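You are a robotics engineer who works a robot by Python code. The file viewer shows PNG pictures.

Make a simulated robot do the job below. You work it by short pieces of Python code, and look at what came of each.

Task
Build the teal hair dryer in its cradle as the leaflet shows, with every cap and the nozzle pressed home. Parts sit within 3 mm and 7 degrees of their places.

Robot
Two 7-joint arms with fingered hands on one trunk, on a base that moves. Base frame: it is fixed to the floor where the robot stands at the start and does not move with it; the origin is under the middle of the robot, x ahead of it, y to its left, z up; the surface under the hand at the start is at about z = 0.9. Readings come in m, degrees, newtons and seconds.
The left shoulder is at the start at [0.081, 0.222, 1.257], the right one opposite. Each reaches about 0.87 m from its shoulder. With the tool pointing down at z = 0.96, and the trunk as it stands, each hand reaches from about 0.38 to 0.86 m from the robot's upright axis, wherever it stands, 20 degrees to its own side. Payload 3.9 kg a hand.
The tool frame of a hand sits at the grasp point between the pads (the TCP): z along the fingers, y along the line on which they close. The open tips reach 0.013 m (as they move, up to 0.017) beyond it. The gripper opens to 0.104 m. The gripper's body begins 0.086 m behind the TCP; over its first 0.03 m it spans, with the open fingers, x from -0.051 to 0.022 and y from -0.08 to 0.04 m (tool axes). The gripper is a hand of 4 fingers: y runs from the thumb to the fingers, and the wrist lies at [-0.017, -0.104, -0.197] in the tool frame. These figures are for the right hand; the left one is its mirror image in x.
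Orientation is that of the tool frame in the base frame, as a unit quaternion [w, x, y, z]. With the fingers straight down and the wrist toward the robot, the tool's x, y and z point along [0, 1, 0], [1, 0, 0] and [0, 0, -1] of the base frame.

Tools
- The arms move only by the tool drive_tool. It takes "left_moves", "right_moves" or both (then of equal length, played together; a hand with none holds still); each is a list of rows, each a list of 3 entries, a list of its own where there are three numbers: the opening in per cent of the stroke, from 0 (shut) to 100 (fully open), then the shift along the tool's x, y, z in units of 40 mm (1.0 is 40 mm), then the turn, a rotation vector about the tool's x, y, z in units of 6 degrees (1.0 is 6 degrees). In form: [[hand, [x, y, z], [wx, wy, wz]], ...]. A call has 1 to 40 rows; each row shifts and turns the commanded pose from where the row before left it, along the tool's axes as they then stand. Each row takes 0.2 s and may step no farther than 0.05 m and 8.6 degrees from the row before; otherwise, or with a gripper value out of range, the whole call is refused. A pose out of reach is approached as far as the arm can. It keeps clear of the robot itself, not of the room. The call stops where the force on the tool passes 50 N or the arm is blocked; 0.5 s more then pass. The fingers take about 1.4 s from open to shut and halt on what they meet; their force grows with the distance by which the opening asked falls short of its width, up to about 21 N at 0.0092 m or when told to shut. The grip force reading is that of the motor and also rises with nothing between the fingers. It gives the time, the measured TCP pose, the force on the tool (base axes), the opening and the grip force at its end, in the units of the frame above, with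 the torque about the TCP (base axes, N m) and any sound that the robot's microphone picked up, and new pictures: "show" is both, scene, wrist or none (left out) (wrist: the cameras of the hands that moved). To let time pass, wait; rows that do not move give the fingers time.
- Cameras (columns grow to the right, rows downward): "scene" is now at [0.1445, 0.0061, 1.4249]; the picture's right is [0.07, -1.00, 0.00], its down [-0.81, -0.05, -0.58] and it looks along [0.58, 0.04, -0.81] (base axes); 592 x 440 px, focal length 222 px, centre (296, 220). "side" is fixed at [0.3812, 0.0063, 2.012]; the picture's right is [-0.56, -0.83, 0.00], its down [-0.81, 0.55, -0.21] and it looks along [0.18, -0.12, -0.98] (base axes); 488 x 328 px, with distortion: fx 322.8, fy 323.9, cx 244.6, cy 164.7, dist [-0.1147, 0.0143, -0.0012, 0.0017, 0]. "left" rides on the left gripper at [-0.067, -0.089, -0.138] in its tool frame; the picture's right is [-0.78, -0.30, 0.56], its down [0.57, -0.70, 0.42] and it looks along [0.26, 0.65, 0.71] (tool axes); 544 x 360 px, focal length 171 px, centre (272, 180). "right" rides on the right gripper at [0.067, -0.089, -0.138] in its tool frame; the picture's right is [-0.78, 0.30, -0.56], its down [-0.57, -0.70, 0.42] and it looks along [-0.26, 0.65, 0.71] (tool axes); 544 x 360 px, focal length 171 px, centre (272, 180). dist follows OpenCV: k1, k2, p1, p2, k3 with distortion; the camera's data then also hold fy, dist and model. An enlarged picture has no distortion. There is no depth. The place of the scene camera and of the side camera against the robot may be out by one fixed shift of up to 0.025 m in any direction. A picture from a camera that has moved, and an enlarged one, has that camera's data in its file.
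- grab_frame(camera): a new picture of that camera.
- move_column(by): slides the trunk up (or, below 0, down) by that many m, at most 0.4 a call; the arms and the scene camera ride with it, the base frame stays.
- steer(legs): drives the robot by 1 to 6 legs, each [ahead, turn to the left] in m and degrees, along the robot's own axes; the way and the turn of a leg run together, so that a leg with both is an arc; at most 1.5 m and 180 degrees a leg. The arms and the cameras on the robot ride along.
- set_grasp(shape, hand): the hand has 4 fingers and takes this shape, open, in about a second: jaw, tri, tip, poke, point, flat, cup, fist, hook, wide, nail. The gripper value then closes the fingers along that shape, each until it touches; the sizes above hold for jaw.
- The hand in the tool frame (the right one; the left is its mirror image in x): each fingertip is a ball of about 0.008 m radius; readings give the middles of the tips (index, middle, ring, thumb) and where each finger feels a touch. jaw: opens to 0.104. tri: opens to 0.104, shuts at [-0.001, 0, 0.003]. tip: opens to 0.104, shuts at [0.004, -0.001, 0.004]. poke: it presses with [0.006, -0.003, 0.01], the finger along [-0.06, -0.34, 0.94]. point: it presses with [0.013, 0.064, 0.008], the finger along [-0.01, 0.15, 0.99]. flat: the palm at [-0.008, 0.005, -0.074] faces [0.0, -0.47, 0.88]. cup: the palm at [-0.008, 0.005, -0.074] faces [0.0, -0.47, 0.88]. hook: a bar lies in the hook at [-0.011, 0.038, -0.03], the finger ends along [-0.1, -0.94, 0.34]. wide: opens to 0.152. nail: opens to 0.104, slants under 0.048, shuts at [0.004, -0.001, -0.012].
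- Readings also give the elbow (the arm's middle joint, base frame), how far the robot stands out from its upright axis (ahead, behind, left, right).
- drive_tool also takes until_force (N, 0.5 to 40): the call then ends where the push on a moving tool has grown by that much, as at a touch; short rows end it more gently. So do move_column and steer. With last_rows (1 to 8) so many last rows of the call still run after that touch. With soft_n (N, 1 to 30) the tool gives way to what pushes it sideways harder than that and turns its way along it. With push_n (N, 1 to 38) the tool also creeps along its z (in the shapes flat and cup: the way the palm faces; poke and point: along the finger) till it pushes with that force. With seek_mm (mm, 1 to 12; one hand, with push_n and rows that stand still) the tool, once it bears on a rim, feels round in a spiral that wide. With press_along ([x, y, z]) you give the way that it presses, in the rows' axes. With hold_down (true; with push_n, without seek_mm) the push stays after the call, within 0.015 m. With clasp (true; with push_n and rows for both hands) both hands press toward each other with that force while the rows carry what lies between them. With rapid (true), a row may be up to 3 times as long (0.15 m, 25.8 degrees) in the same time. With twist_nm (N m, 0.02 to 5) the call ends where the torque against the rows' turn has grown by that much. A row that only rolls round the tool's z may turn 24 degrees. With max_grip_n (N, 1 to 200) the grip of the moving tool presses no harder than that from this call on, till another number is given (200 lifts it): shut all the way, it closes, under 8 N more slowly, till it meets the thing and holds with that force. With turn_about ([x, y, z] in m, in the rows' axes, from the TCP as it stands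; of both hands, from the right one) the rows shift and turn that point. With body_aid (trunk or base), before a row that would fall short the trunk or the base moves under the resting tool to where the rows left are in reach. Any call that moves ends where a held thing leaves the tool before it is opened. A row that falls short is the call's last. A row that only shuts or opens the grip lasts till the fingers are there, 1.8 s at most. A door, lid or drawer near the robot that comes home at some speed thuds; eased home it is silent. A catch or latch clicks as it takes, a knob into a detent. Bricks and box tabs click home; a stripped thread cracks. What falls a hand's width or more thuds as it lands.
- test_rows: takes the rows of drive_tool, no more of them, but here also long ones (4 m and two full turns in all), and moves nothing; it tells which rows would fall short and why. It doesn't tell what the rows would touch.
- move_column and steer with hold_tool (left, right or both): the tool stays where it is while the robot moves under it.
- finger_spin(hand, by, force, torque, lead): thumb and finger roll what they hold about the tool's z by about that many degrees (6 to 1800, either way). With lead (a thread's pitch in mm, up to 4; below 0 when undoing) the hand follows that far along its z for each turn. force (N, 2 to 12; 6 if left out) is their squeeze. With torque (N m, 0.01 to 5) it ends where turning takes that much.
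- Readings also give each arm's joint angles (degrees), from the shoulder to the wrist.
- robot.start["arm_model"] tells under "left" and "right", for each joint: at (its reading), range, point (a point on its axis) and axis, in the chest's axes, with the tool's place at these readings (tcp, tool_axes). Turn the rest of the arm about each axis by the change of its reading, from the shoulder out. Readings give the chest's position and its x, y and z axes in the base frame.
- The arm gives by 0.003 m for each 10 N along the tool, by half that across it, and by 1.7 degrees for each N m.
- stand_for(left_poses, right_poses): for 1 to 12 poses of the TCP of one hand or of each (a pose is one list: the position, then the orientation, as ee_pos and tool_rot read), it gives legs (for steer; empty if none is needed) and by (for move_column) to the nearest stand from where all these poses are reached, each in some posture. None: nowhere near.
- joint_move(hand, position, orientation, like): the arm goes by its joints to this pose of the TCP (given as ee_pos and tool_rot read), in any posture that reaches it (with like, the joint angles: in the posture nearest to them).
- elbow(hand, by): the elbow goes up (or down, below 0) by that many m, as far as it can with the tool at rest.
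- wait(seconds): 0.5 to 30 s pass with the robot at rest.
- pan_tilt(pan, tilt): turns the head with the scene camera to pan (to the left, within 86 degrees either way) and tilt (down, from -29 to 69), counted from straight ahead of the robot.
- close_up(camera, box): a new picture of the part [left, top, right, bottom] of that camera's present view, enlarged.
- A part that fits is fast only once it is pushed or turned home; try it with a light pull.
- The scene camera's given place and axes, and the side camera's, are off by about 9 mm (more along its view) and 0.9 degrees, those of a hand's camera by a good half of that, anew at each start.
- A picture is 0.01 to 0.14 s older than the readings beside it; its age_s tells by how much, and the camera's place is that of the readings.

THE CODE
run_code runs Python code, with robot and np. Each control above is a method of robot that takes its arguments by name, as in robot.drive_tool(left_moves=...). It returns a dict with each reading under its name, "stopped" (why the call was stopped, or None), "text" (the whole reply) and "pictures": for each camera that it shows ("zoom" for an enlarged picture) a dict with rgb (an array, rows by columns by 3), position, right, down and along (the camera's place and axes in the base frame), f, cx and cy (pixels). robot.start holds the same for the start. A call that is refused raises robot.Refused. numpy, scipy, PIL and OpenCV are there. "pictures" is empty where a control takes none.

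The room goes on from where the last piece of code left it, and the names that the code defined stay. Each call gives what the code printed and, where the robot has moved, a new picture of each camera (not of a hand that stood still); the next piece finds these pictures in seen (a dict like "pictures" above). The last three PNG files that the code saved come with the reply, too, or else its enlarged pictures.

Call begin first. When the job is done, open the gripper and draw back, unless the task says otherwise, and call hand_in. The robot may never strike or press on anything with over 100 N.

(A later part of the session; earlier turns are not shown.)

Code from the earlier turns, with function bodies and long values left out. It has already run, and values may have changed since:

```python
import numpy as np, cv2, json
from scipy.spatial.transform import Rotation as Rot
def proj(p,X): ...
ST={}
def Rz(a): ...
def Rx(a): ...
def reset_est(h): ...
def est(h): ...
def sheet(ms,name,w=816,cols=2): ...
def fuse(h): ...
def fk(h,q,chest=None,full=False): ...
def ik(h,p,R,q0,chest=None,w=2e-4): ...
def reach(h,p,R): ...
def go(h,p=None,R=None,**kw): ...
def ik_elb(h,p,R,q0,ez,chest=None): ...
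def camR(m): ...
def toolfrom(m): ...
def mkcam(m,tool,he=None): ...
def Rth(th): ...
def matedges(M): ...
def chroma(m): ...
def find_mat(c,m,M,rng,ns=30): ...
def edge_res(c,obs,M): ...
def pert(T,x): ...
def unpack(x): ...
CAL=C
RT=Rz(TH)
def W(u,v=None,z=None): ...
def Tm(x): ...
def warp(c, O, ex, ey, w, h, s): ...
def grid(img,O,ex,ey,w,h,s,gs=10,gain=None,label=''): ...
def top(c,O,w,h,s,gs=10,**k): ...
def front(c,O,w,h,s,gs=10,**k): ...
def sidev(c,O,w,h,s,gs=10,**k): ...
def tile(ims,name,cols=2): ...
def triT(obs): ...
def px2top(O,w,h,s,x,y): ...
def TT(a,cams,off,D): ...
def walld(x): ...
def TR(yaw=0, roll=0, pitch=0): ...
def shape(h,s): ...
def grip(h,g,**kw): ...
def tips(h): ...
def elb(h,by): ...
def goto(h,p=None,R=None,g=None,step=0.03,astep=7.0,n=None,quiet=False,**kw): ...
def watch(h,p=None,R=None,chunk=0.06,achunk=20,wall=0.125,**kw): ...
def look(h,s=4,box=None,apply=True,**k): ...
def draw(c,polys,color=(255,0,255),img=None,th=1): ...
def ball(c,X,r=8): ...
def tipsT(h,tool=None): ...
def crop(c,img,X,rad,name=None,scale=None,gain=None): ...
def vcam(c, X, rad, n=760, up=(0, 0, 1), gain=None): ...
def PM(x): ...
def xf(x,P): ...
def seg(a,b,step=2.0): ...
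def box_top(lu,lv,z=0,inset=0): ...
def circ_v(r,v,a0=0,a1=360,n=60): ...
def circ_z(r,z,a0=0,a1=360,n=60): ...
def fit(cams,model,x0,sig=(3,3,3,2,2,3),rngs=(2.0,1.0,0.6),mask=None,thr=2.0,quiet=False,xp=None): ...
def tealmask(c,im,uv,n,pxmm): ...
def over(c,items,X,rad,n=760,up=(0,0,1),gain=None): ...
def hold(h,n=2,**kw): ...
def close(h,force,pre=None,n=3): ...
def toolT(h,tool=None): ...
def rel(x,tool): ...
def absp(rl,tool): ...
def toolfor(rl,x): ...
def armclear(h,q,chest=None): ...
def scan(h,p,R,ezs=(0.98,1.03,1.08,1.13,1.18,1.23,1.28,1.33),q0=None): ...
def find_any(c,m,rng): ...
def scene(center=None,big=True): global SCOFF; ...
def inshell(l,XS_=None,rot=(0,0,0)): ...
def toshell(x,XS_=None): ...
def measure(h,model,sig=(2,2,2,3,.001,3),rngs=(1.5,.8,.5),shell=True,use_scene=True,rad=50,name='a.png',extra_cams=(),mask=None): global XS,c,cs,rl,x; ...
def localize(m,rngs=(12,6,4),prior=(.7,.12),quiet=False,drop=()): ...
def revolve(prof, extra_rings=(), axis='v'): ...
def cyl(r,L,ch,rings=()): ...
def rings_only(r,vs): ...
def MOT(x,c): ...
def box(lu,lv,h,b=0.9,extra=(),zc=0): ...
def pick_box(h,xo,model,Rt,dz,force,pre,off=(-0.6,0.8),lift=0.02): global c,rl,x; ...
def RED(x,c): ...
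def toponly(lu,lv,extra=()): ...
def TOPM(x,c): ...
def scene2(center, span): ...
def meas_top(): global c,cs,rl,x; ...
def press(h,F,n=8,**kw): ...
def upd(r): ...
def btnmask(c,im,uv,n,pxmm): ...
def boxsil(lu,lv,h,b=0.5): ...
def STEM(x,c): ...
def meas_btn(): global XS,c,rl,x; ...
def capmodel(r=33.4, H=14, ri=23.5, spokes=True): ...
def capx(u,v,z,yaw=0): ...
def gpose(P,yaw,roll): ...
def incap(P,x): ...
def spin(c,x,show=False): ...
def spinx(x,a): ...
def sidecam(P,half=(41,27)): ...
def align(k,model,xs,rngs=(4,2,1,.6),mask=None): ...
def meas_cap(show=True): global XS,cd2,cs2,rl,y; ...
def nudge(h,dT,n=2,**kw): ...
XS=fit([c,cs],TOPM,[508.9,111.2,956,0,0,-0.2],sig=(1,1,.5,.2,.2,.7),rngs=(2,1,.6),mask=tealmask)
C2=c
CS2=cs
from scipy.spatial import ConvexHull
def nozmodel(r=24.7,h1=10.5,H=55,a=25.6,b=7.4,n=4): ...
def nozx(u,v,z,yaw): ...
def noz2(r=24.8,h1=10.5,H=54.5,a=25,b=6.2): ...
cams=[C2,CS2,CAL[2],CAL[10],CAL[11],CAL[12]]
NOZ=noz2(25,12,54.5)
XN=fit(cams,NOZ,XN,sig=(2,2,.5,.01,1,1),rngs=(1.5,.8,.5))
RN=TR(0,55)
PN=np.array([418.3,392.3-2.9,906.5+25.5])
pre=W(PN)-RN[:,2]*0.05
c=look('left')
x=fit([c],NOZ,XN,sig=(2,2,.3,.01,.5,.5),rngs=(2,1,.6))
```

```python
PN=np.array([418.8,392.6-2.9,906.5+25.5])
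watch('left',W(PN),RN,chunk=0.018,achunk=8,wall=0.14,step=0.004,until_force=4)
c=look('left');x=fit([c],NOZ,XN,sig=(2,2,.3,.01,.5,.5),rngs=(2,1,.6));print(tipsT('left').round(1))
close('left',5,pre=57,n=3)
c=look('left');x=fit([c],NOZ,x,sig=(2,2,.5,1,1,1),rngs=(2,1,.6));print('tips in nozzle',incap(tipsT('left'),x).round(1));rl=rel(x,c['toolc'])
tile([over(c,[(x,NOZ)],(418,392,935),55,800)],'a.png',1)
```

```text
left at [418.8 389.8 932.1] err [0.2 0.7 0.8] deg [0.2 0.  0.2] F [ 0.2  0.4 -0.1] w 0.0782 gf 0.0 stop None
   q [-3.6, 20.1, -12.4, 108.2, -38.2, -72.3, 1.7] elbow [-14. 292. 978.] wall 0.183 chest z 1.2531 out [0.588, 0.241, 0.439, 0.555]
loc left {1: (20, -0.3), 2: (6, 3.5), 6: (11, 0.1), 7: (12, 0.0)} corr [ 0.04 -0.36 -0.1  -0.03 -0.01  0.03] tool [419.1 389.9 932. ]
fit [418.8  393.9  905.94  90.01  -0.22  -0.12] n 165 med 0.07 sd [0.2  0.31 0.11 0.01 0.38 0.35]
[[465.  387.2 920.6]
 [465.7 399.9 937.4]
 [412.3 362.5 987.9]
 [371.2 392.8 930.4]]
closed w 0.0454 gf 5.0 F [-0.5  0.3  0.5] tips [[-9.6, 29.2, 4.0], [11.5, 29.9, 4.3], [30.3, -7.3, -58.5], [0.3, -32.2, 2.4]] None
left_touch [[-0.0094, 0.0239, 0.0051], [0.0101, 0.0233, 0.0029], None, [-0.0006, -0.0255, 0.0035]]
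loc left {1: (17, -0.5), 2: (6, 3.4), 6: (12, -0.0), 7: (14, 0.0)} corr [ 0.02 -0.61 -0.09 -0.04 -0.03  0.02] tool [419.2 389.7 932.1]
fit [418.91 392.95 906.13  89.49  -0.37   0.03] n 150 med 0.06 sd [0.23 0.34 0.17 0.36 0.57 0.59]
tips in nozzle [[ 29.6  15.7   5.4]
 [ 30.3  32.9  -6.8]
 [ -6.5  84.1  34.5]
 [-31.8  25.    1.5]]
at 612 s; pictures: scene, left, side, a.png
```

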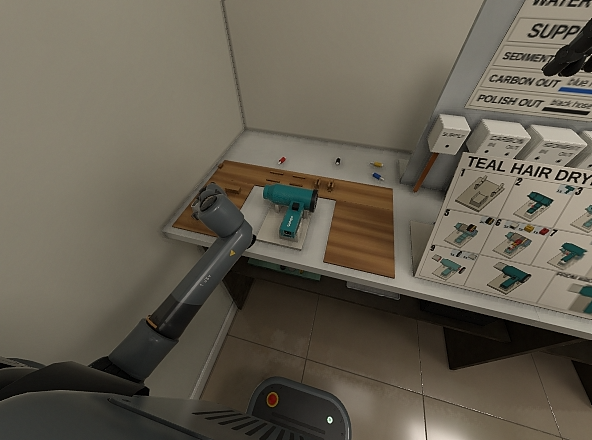

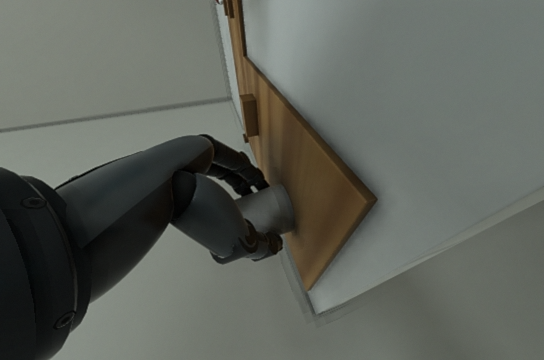

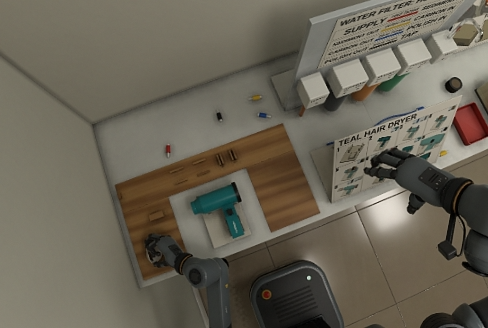

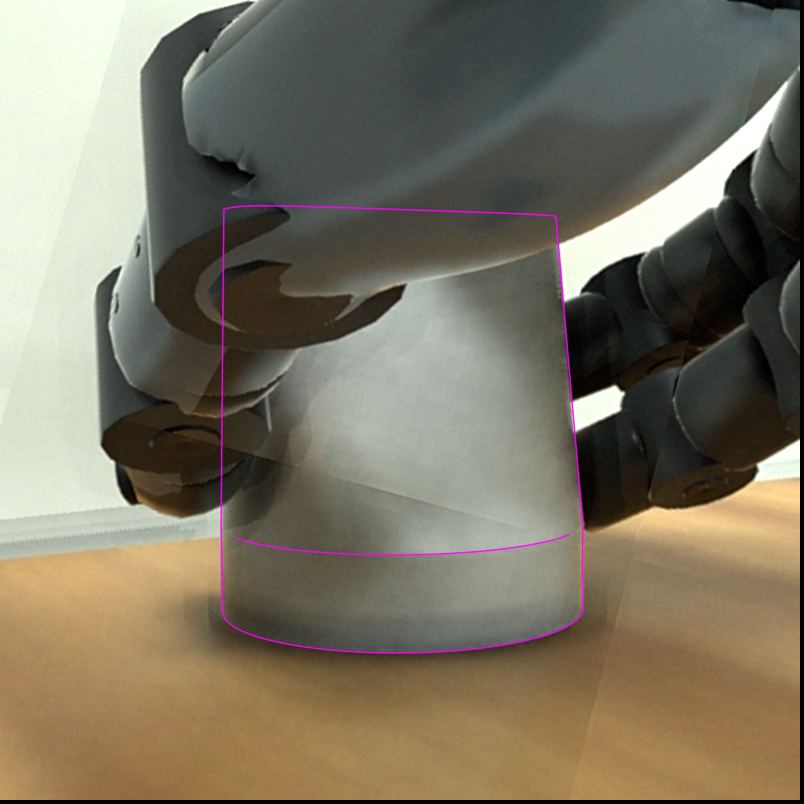

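```python
hold('left',4,max_grip_n=12);print(ST['left_touch'],ST['left_width'],ST['left_finger_force'])
p,R=est('left');watch('left',p+[0,0,0.012],R,step=0.003,wall=0.14)
c=look('left');x=fit([c],NOZ,absp(rl,c['toolc']),sig=(1,1,1,1,1,1),rngs=(2,1,.6));rl=rel(x,c['toolc']);print('tips in nozzle',incap(tipsT('left'),x).round(1))
watch('left',W((422,375,1000)),R,chunk=0.025,step=0.012,wall=0.14)
watch('left',W((460,300,1025)),TR(0,20),chunk=0.02,achunk=9,step=0.012,wall=0.15)
print(ST['left_touch'],ST['left_width'])
```

```text
[[-0.0091, 0.0244, 0.0054], [0.0107, 0.0241, 0.0037], None, [0.0003, -0.0259, 0.0026]] 0.0439 11.8
left at [419.1 390.2 944.1] err [-0.3  2.6 -1.3] deg [ 0.1  0.  -0. ] F [-0.5 -0.3  1.6] w 0.0439 gf 12.0 stop None
   q [-3.1, 20.2, -11.9, 109.8, -37.4, -73.6, 0.0] elbow [-14. 293. 978.] wall 0.182 chest z 1.2531 out [0.579, 0.241, 0.438, 0.556]
loc left {1: (23, -0.2), 2: (6, 3.3), 6: (15, 0.2), 7: (30, 0.0)} corr [ 0.01 -0.76 -0.11 -0.02  0.02  0.  ] tool [419.  389.5 944. ]
fit [418.67 393.5  918.21  90.52  -0.13  -0.38] n 159 med 0.05 sd [0.2  0.32 0.18 0.38 0.6  0.62]
tips in nozzle [[ 29.2  16.3   6.1]
 [ 29.1  33.7  -5.5]
 [ -4.9  86.9  39.5]
 [-32.   24.6   1.8]]
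left at [ 421.8  375.2 1000. ] err [-1.2  1.2  0.1] deg [-0.1 -0.   0. ] F [ 0.5  0.9 -0.2] w 0.0434 gf 12.4 stop None
   q [1.5, 19.3, -11.5, 115.5, -35.6, -81.7, -6.7] elbow [ 17. 290. 980.] wall 0.185 chest z 1.2531 out [0.582, 0.241, 0.423, 0.556]
left at [ 460.   300.1 1025. ] err [0.1 0.6 0.2] deg [ 0.3 -0.1 -0.3] F [-0.1 -0.7 -0.3] w 0.0433 gf 11.9 stop None
   q [16.5, 12.0, -1.7, 117.1, -8.1, -96.6, -2.8] elbow [ 91. 252. 989.] wall 0.223 chest z 1.2546 out [0.621, 0.241, 0.356, 0.556]
[[-0.0089, 0.0237, 0.005], [0.0109, 0.0246, 0.0028], None, [0.001, -0.0262, 0.0046]] 0.0433
at 621 s; pictures: scene, left, side, 2494_zoom.png, 2495_zoom.png, 2496_zoom.png
```

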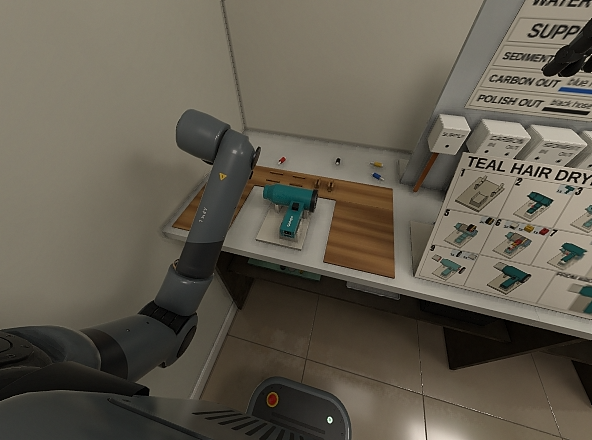

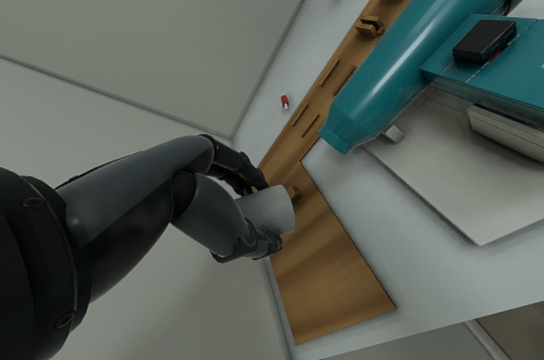

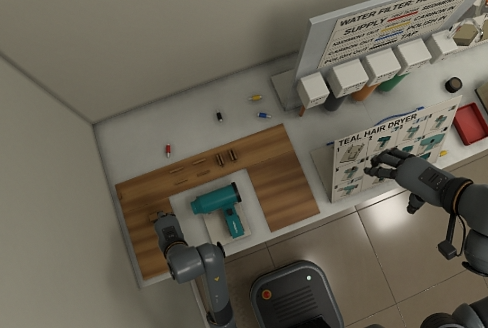

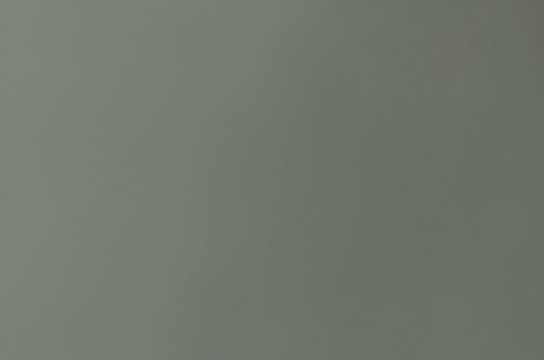

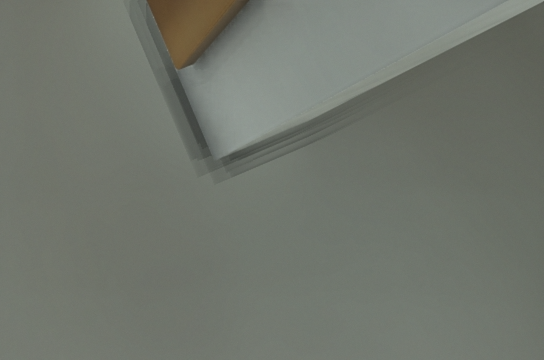

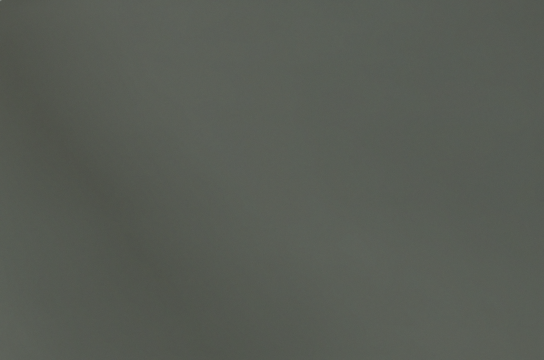

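```python
def stepto(P,R,n,**kw):
    p0,R0=est('left');p=W(P) if len(P)==3 and abs(P[2])>100 else np.array(P);rv=Rot.from_matrix(R0.T@R).as_rotvec()
    for i in range(1,n+1):
        if walld(ST['left_elbow'])<0.15: elb('left',-0.02)
        r=goto('left',p0+(p-p0)*i/n,R0@Rot.from_rotvec(rv*i/n).as_matrix(),quiet=True,**kw)
        print(Tm(est('left')[0]).round(0),'out',ST['stands out'][2],'elbow',Tm(ST['left_elbow']).round(0),ST['left_joint angles'],r['stopped'])
        if r['stopped'] or ST['stands out'][2]>0.468: raise RuntimeError('halt')
stepto((500,262,1022),TR(0,-10),4,step=0.012,astep=4)
pf,Rf=toolfor(rl,np.r_[509,229,1010,0,0,0]);print(Tm(pf))
stepto(pf,Rf,5,step=0.012,astep=4)
print(ST['left_touch'],ST['left_width'])
c=look('left');x=fit([c],NOZ,absp(rl,c['toolc']),sig=(1,1,1,1,1,1),rngs=(2,1,.6));rl=rel(x,c['toolc']);print('tips in nozzle',incap(tipsT('left'),x).round(1))
cs=scene((509,220,985));cd=sidecam((509,200,970))
XS=fit([c,cs],TOPM,XS,sig=(1,1,.5,.2,.2,.7),rngs=(2,1,.6),mask=tealmask)
tile([over(k,[(x,NOZ),(XS,TOPM)],(509,230,985),75,800) for k in(c,cs,cd)],'a.png',2)
```

```text
[ 470.  291. 1024.] out 0.35 elbow [102. 260. 996.] [18.3, 13.2, 0.6, 116.2, 0.2, -97.3, 1.3] None
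[ 480.  281. 1024.] out 0.349 elbow [109. 255. 999.] [20.0, 12.4, 3.7, 114.5, 6.0, -97.3, 3.9] None
[ 490.  271. 1023.] out 0.359 elbow [ 113.  264. 1002.] [21.0, 14.0, 5.6, 112.8, 14.0, -96.4, 7.3] None
[ 500.  262. 1022.] out 0.377 elbow [ 122.  257. 1006.] [22.8, 12.1, 9.5, 110.2, 19.0, -95.8, 8.1] None
[ 509.2514  254.8447 1013.7507]
[ 502.  261. 1020.] out 0.394 elbow [ 117.  268. 1005.] [21.8, 14.2, 10.6, 109.8, 25.4, -94.1, 11.3] None
[ 504.  259. 1019.] out 0.41 elbow [ 117.  261. 1006.] [22.3, 13.2, 13.3, 108.3, 29.0, -94.1, 11.3] None
[ 505.  258. 1017.] out 0.427 elbow [ 122.  259. 1004.] [22.5, 12.2, 16.3, 107.1, 32.6, -93.9, 11.3] None
[ 508.  256. 1015.] out 0.442 elbow [ 112.  271. 1005.] [21.3, 14.1, 17.0, 105.9, 38.9, -91.4, 13.8] None
[ 509.  255. 1014.] out 0.458 elbow [ 112.  267. 1002.] [21.6, 13.1, 19.7, 104.3, 42.4, -91.1, 13.6] None
[[-0.0087, 0.0245, 0.0053], [0.0095, 0.0236, 0.0029], None, [-0.0001, -0.025, 0.0036]] 0.0429
loc left {1: (25, 0.2), 2: (31, -0.1), 3: (30, 0.2), 5: (39, 0.1), 6: (32, -0.0)} corr [-0.2   0.1   1.05 -0.02  0.02  0.08] tool [ 509.   255.3 1015.2]
fit [ 508.88  229.05 1012.2    -0.2     0.19    1.25] n 163 med 0.06 sd [0.2  0.2  0.33 0.4  0.8  0.31]
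tips in nozzle [[ 30.7  16.6   4.5]
 [ 29.7  32.2  -6.8]
 [ -3.4  87.3  38.9]
 [-30.8  24.6   1.9]]
scene loc 363 [0. 1. 2. 3. 4. 5. 6. 7.] 0.06 [-1.57  9.12 14.93 -0.06  0.36 -0.23]
fit [509.36 110.17 956.44  -0.1    0.06  -0.3 ] n 458 med 0.14 sd [0.05 0.05 0.12 0.09 0.1  0.04]
at 628 s; pictures: scene, left, side, a.png
```

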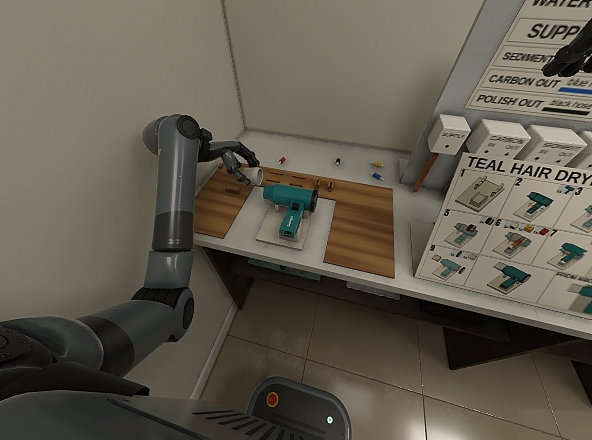

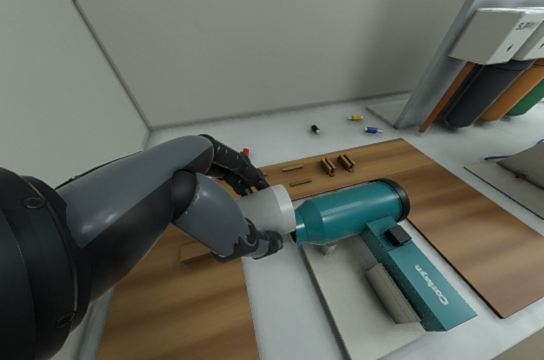

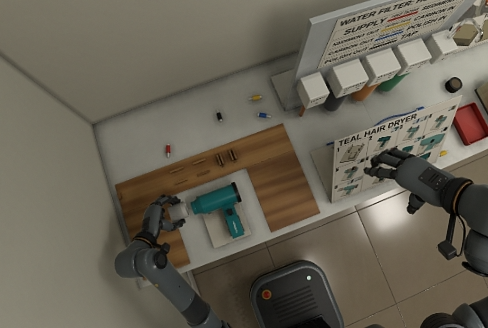

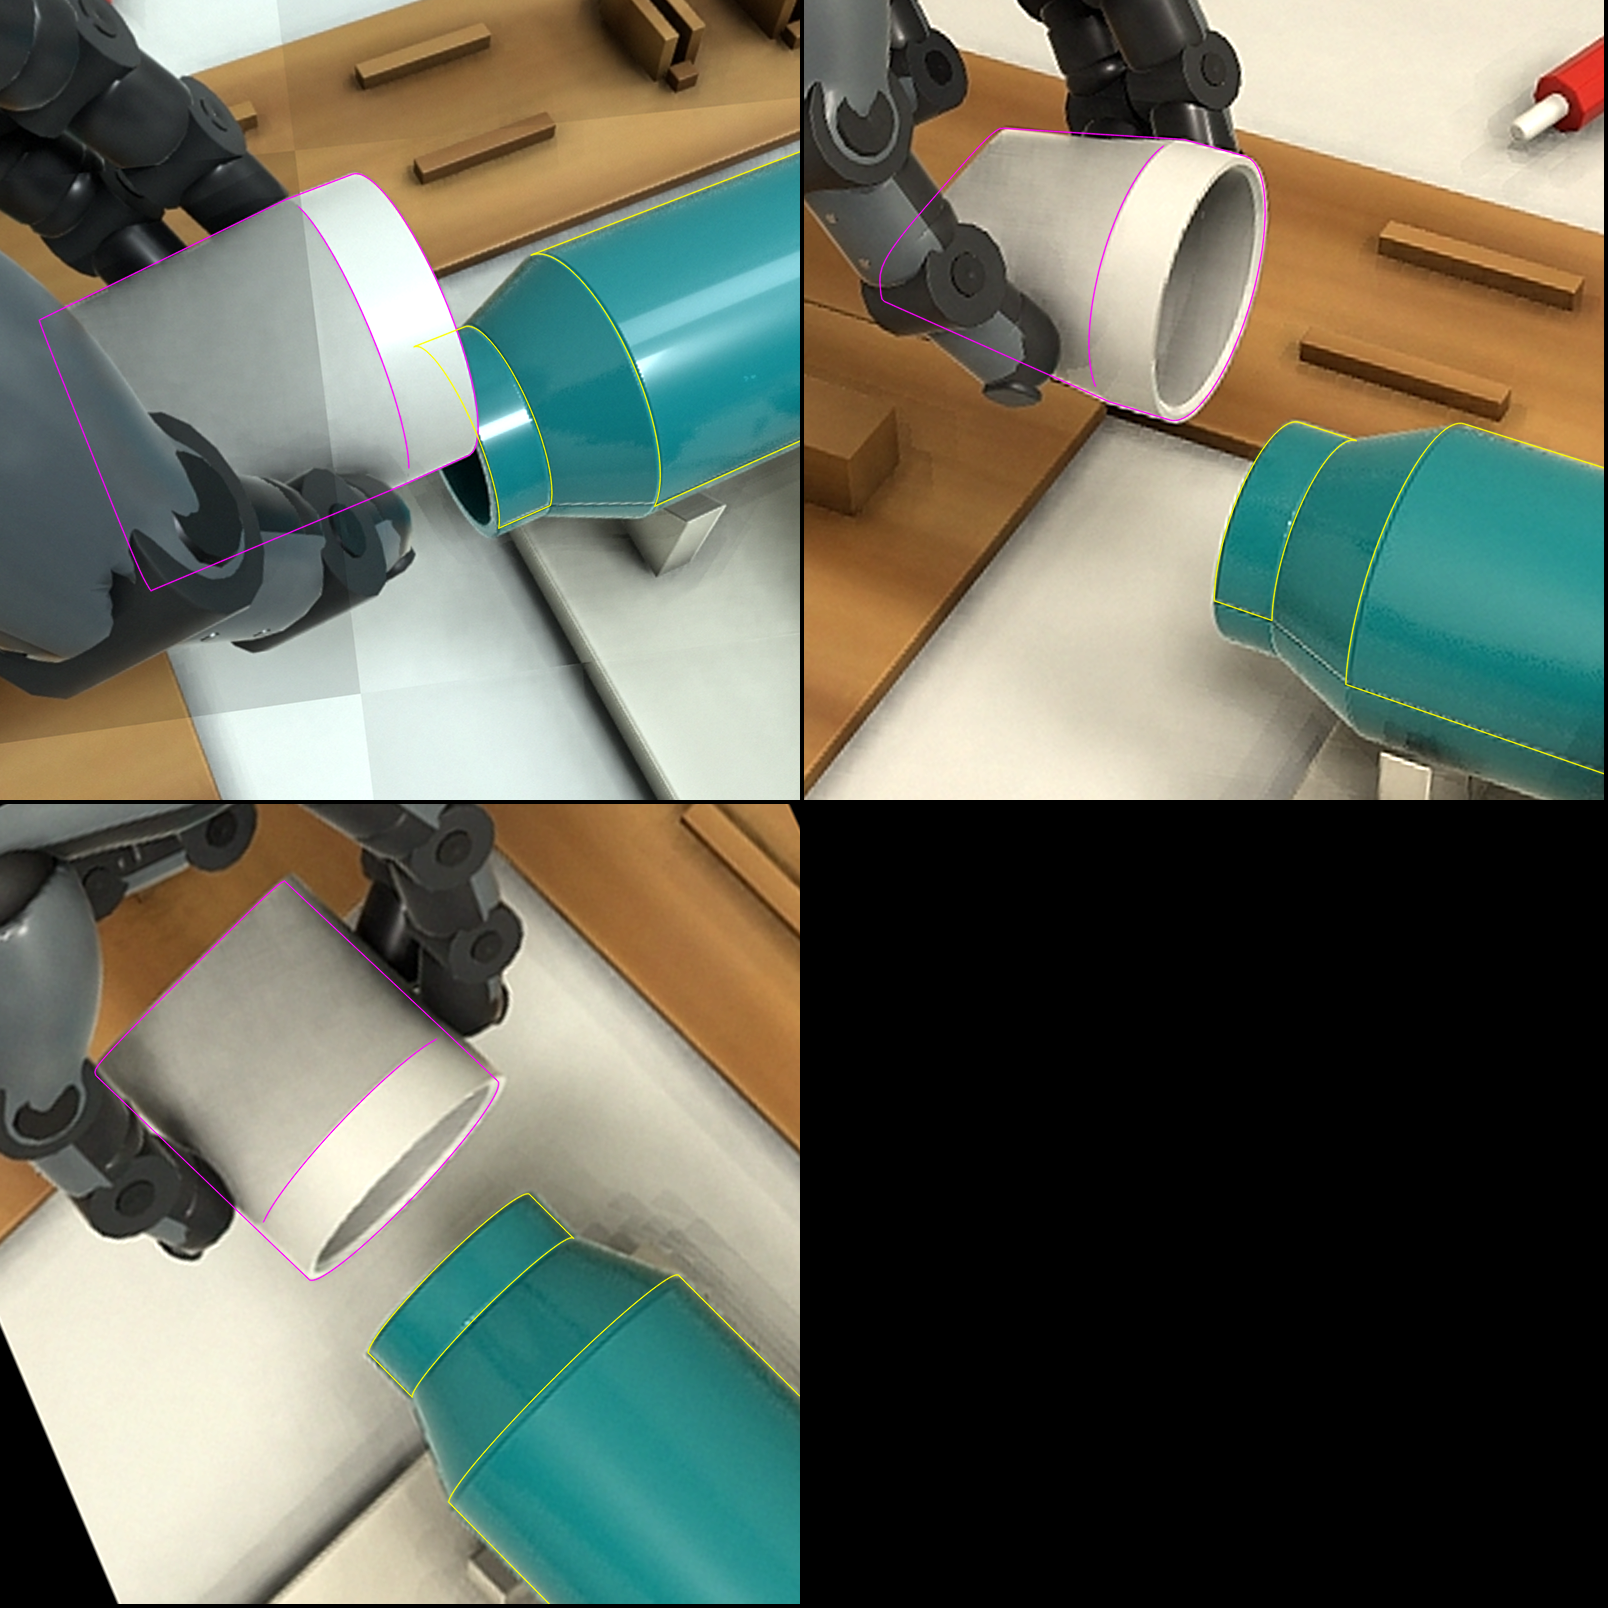

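```python
x=fit([c,cs],NOZ,x,sig=(1,1,1,1,1,1),rngs=(1.2,.8,.5));rl=rel(x,c['toolc'])
XS[3:5]=0
pf,Rf=toolfor(rl,inshell([0,115,0]))
stepto(pf,Rf,3,step=0.005,astep=2,until_force=4)
def meas_noz(full=True):
    global c,cs,cd,x,XS,rl
    c=look('left');cs=scene((509,220,956));cd=sidecam((509,200,956))
    XS=fit([c,cs],TOPM,XS,sig=(1,1.5,.5,.1,.1,.7),rngs=(2,1,.6),mask=tealmask)
    cd,dd=align(cd,TOPM,XS,rngs=(2.5,1.2,.6),mask=tealmask);x0=absp(rl,c['toolc'])
    for k in(c,cs,cd):
        xs=fit([k],TOPM,XS,sig=(.5,.5,.5,.01,.01,.2),rngs=(1,.6),mask=tealmask,quiet=True);xx=fit([k],NOZ,x0,sig=(.7,.7,.7,.5,.5,.5),rngs=(1.5,.8,.5),quiet=True)
        t,R=PM(xs);print('  ',k['id'],(R.T@(xx[:3]-t)).round(2),(xx[3:]-xs[3:]).round(2))
    x=fit([c,cs,cd],NOZ,x0,sig=(1,1,1,1,1,1),rngs=(1.5,.8,.5));rl=rel(x,c['toolc']);print('in shell',toshell(x).round(2))
    tile([over(k,[(x,NOZ),(XS,TOPM)],(509,222,956),52,800) for k in(c,cs,cd)],'a.png',2)
meas_noz()
```

```text
fit [ 509.12  228.8  1011.71   -0.37    0.41    1.05] n 367 med 0.11 sd [0.1  0.05 0.11 0.15 0.45 0.15]
[510. 254. 997.] out 0.457 elbow [109. 263. 999.] [20.3, 12.5, 19.2, 102.9, 42.5, -89.0, 11.6] None
[510. 253. 978.] out 0.457 elbow [103. 262. 997.] [19.3, 12.1, 18.6, 101.5, 42.3, -87.0, 9.5] None
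[510. 252. 960.] out 0.457 elbow [ 93. 273. 998.] [17.3, 14.2, 16.2, 100.0, 44.7, -83.4, 9.2] None
loc left {1: (19, -0.1), 2: (13, 0.5), 3: (24, -2.2), 5: (29, -0.5), 6: (34, 0.1)} corr [ 0.55  0.48 -1.57 -0.06 -0.18 -0.28] tool [510.6 251.9 958.5]
scene loc 321 [0. 1. 2. 3. 4. 5. 6. 7.] 0.06 [-1.48  9.16 14.86 -0.06  0.36 -0.23]
fit [510.04 110.53 955.31  -0.04   0.02  -0.18] n 545 med 0.18 sd [0.09 0.05 0.1  0.06 0.06 0.04]
   117 [ -0.54 114.93   0.12] [ 0.28 -0.2  -0.03]
   scene [ -0.55 115.     0.42] [-0.   -0.41 -0.29]
   side [ -0.3  115.65  -0.86] [ 0.81 -0.19 -0.03]
fit [509.82 225.99 955.47   0.97   0.38  -0.07] n 539 med 0.15 sd [0.08 0.04 0.1  0.11 0.48 0.12]
in shell [ -0.59 115.45   0.24   1.01   0.36   0.11]
at 632 s; pictures: scene, left, side, a.png
```

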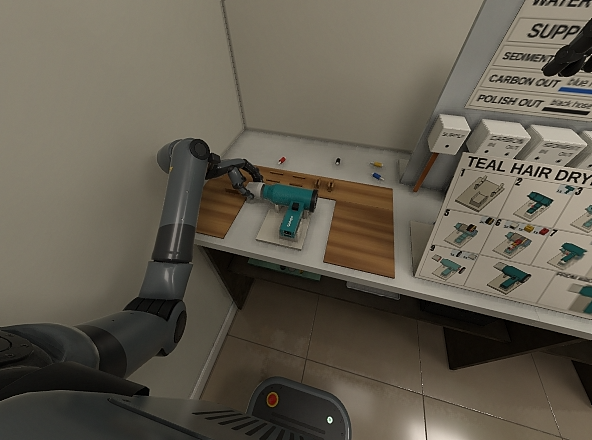

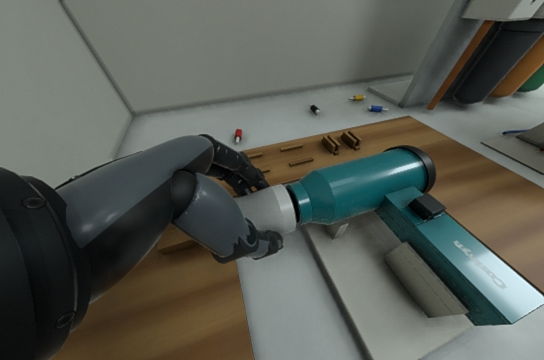

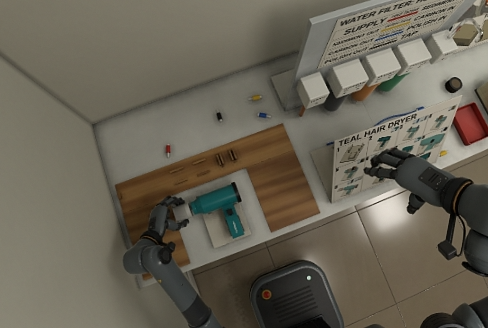

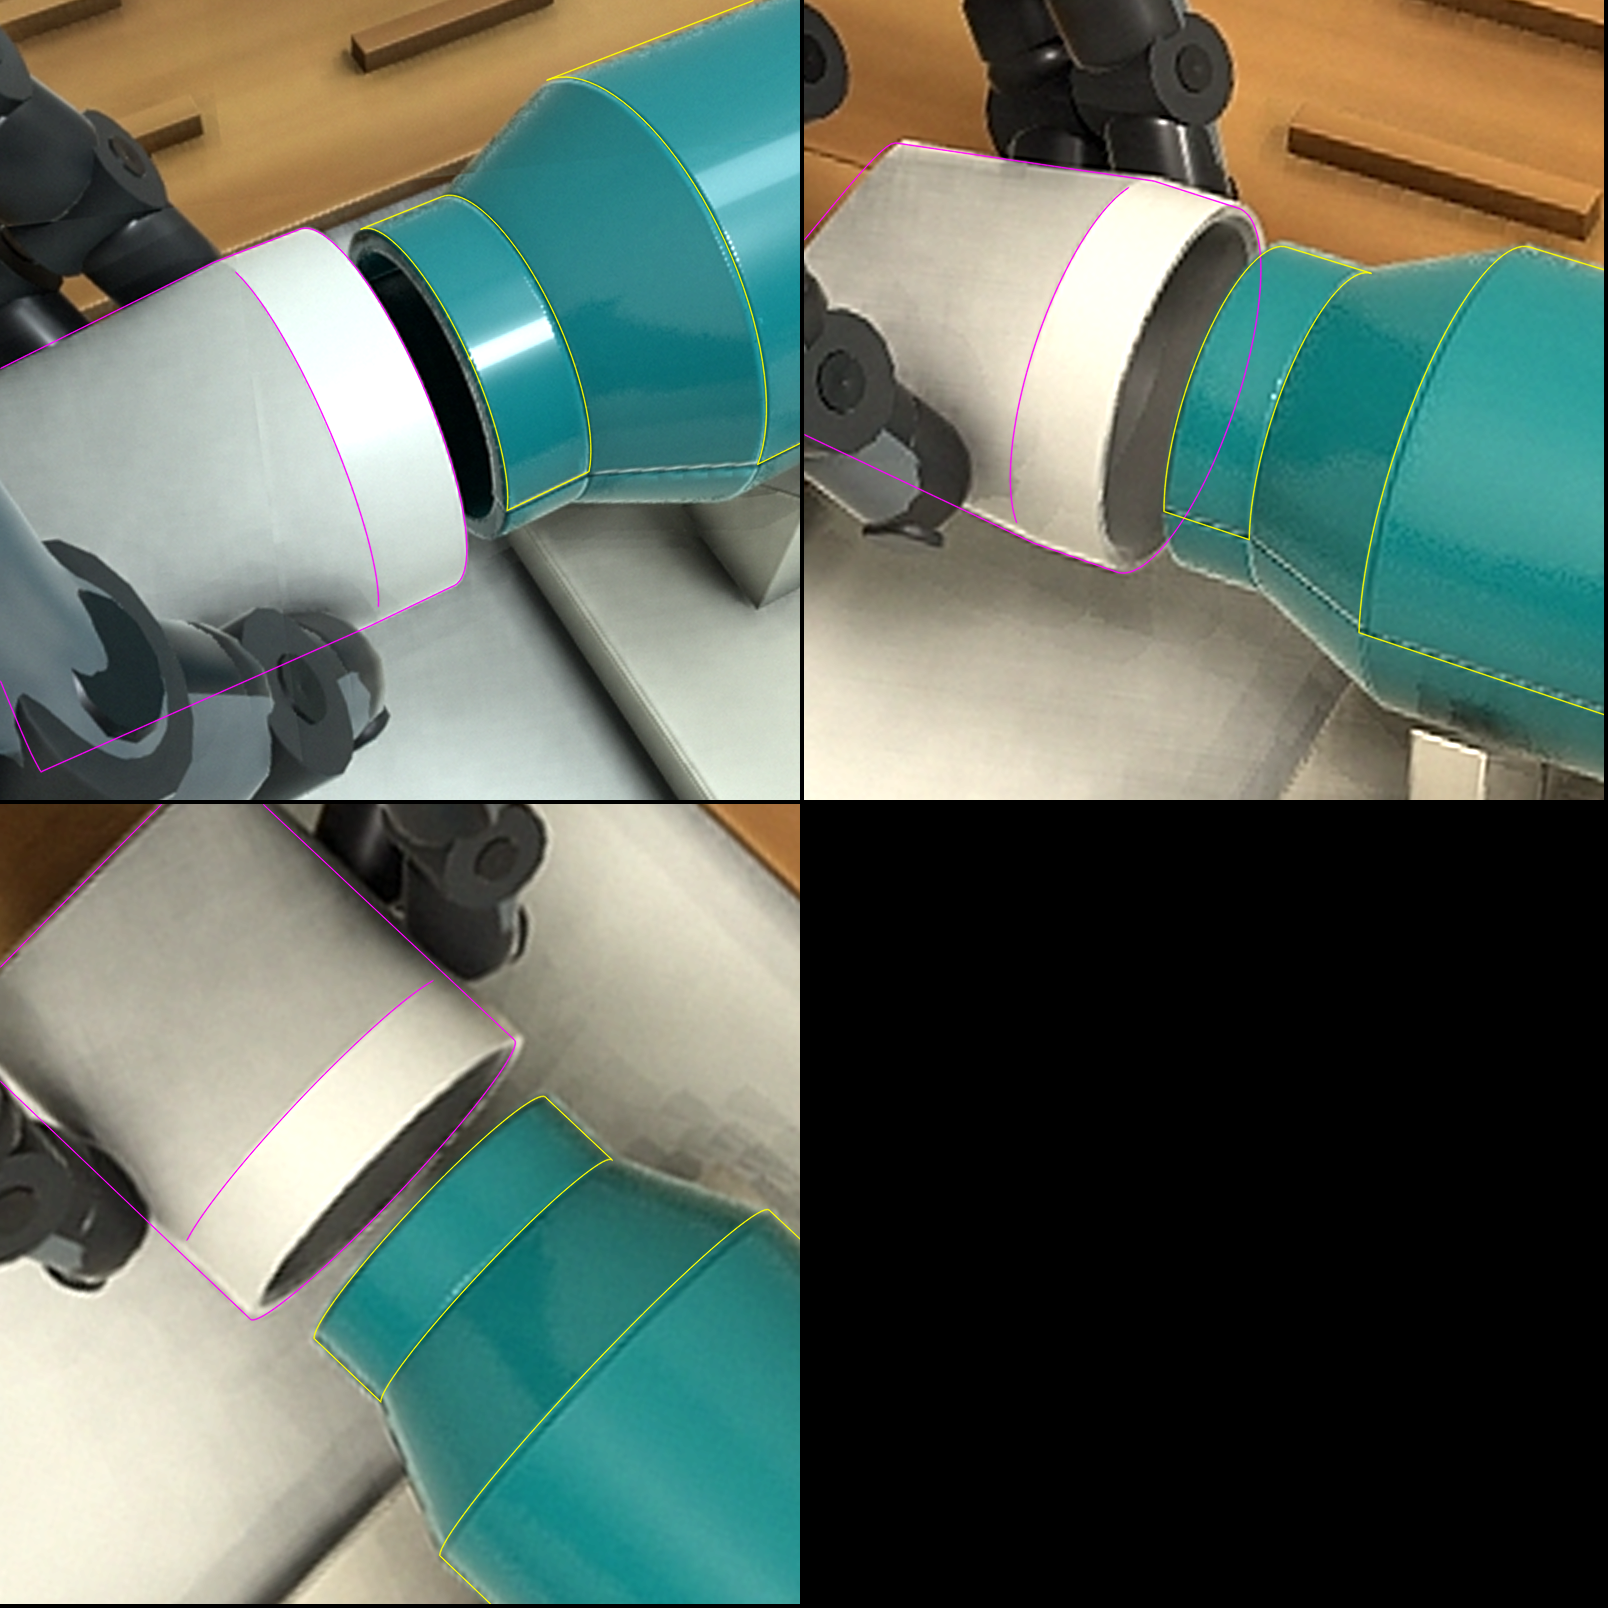

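```python
hold('left',4,max_grip_n=18);print(ST['left_touch'],ST['left_width'],ST['left_finger_force'])
meas_noz()
xx=toshell(x);xx[3]*=0.5
pf,Rf=toolfor(rl,inshell([0,110,0]));goto('left',pf,Rf,step=0.002,astep=1,until_force=3)
meas_noz()
```

```text
[[-0.0088, 0.0242, 0.0047], [0.0107, 0.0244, 0.0033], None, [0.0012, -0.0248, 0.0032]] 0.0423 18.1
loc left {1: (20, -0.0), 2: (14, 0.5), 3: (24, -1.6), 5: (29, -0.4), 6: (34, 0.1)} corr [ 0.63  0.3  -0.8  -0.11 -0.1  -0.14] tool [510.9 251.9 958.5]
scene loc 321 [0. 1. 2. 3. 4. 5. 6. 7.] 0.06 [-1.5   9.12 14.89 -0.06  0.36 -0.23]
fit [510.23 110.56 955.06  -0.01   0.03  -0.18] n 557 med 0.19 sd [0.09 0.05 0.09 0.06 0.06 0.04]
   118 [ -0.72 115.63   0.  ] [ 1.24  0.21 -0.71]
   scene [ -0.88 115.38   0.4 ] [ 0.43  0.01 -0.93]
   side [ -0.41 115.6   -0.06] [ 1.24  0.28 -0.67]
fit [509.94 226.23 954.95   1.01  -0.32  -1.13] n 542 med 0.12 sd [0.08 0.04 0.1  0.11 0.48 0.11]
in shell [ -0.64 115.67  -0.09   1.02  -0.35  -0.95]
left at [511.  246.3 958.2] err [-1.3  0.3  0.4] deg [0.1 0.2 0. ] F [ 1.1 -0.4 -0.2] w 0.0423 gf 18.8 stop None
loc left {1: (18, 0.0), 2: (13, 0.1), 3: (24, -0.5), 5: (30, -0.2), 6: (34, 0.1)} corr [ 0.14  0.52  0.02 -0.04  0.03 -0.05] tool [510.9 246.6 958.9]
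scene loc 314 [0. 1. 2. 3. 4. 5. 6. 7.] 0.06 [-1.49  9.11 14.89 -0.06  0.36 -0.23]
fit [510.03 110.38 955.52  -0.02   0.06  -0.21] n 539 med 0.2 sd [0.09 0.06 0.11 0.07 0.08 0.05]
   119 [ -0.25 110.53   0.32] [-0.07  0.12  0.06]
   scene [ -0.16 110.19   0.25] [-0.57 -0.07 -0.37]
   side [  0.27 110.69  -0.03] [ 0.32  0.03 -0.58]
fit [510.32 220.6  955.62  -0.7   -0.59  -0.96] n 542 med 0.14 sd [0.08 0.04 0.11 0.14 0.47 0.12]
in shell [ -0.12 110.23   0.14  -0.68  -0.66  -0.75]
at 634 s; pictures: scene, left, side, a.png
```

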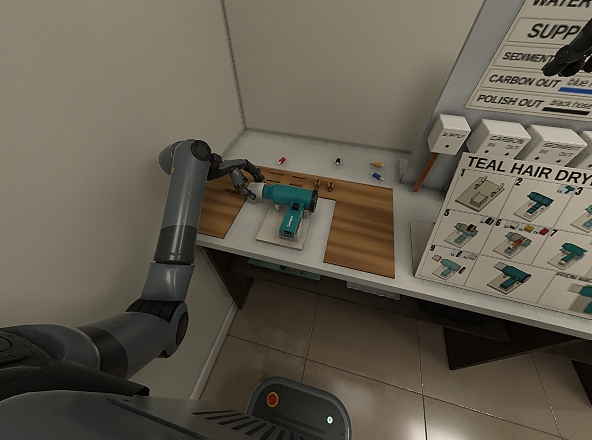

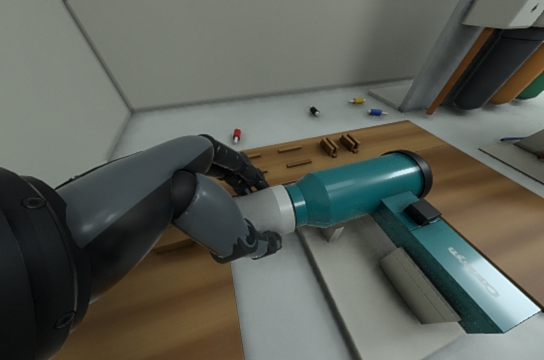

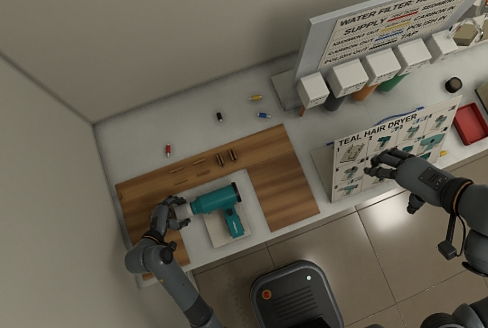

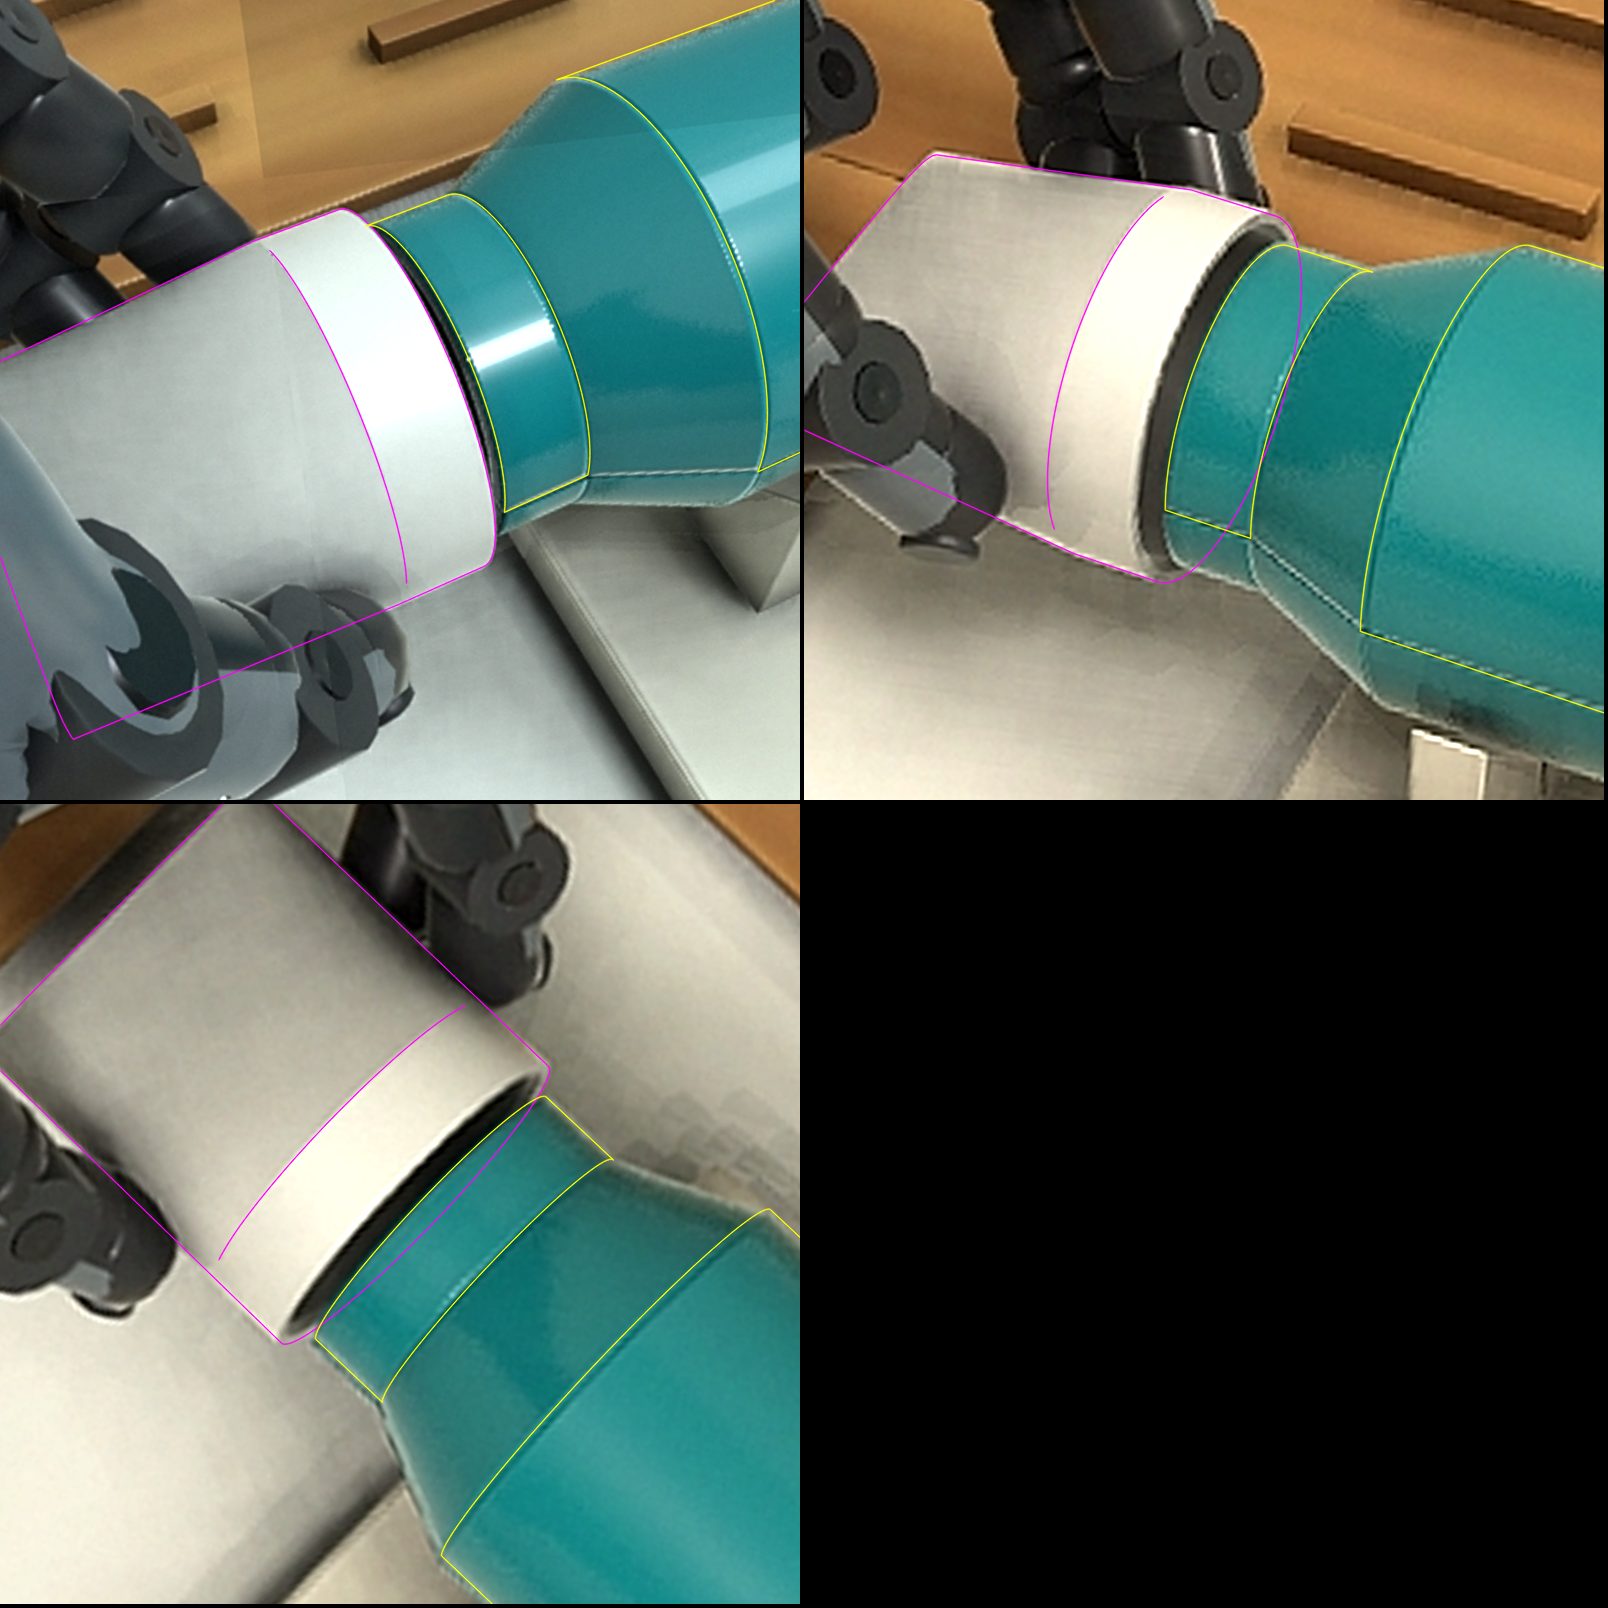

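```python
p,R=est('left');goto('left',p+RT@np.array([0,-0.017,0]),R,step=0.001,until_force=3.5)
hold('left',3);print((RT.T@ST['left_mean force']).round(1),(RT.T@ST['left_moment']).round(2),ST.get('left_touch'))
meas_noz()
```

```text
** HEARD snap at 638.4
left at [510.9 231.7 958.7] err [ 0.   2.  -0.2] deg [0.1 0.1 0.2] F [-0.6  0.1  0. ] w 0.0422 gf 18.2 stop stopped in row 18 (left hand): the force on the tool changed by as much as was asked; the commanded pose now lies on the row's line, as far along as the tool got
[0.2 1.8 0.3] [0.04 0.01 0.02] [[-0.0083, 0.0244, 0.0052], [0.0108, 0.0243, 0.0032], None, [0.0008, -0.025, 0.0037]]
loc left {1: (18, 0.2), 2: (9, -4.7), 3: (20, 0.3), 5: (32, 0.1), 6: (32, -0.1)} corr [-0.48  0.07  1.06  0.1   0.05 -0.01] tool [510.3 231.1 960.1]
scene loc 306 [0. 1. 2. 3. 4. 5. 6.] 0.06 [-1.55  9.14 14.86 -0.06  0.36 -0.23]
fit [508.6  109.27 956.43   0.04   0.07  -0.86] n 416 med 0.15 sd [0.06 0.08 0.09 0.07 0.07 0.05]
   120 [-0.66 96.52  0.35] [-0.33 -0.52  0.31]
   scene [-0.06 95.58 -0.07] [-0.76 -0.64 -0.23]
   side [-0.3  96.11 -0.16] [-0.57 -0.58 -0.36]
fit [509.75 205.17 956.29  -0.64  -0.87  -1.12] n 542 med 0.12 sd [0.08 0.04 0.1  0.12 0.44 0.11]
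in shell [-0.29 95.91 -0.2  -0.67 -0.94 -0.26]
at 639 s; pictures: scene, left, side, a.png
```

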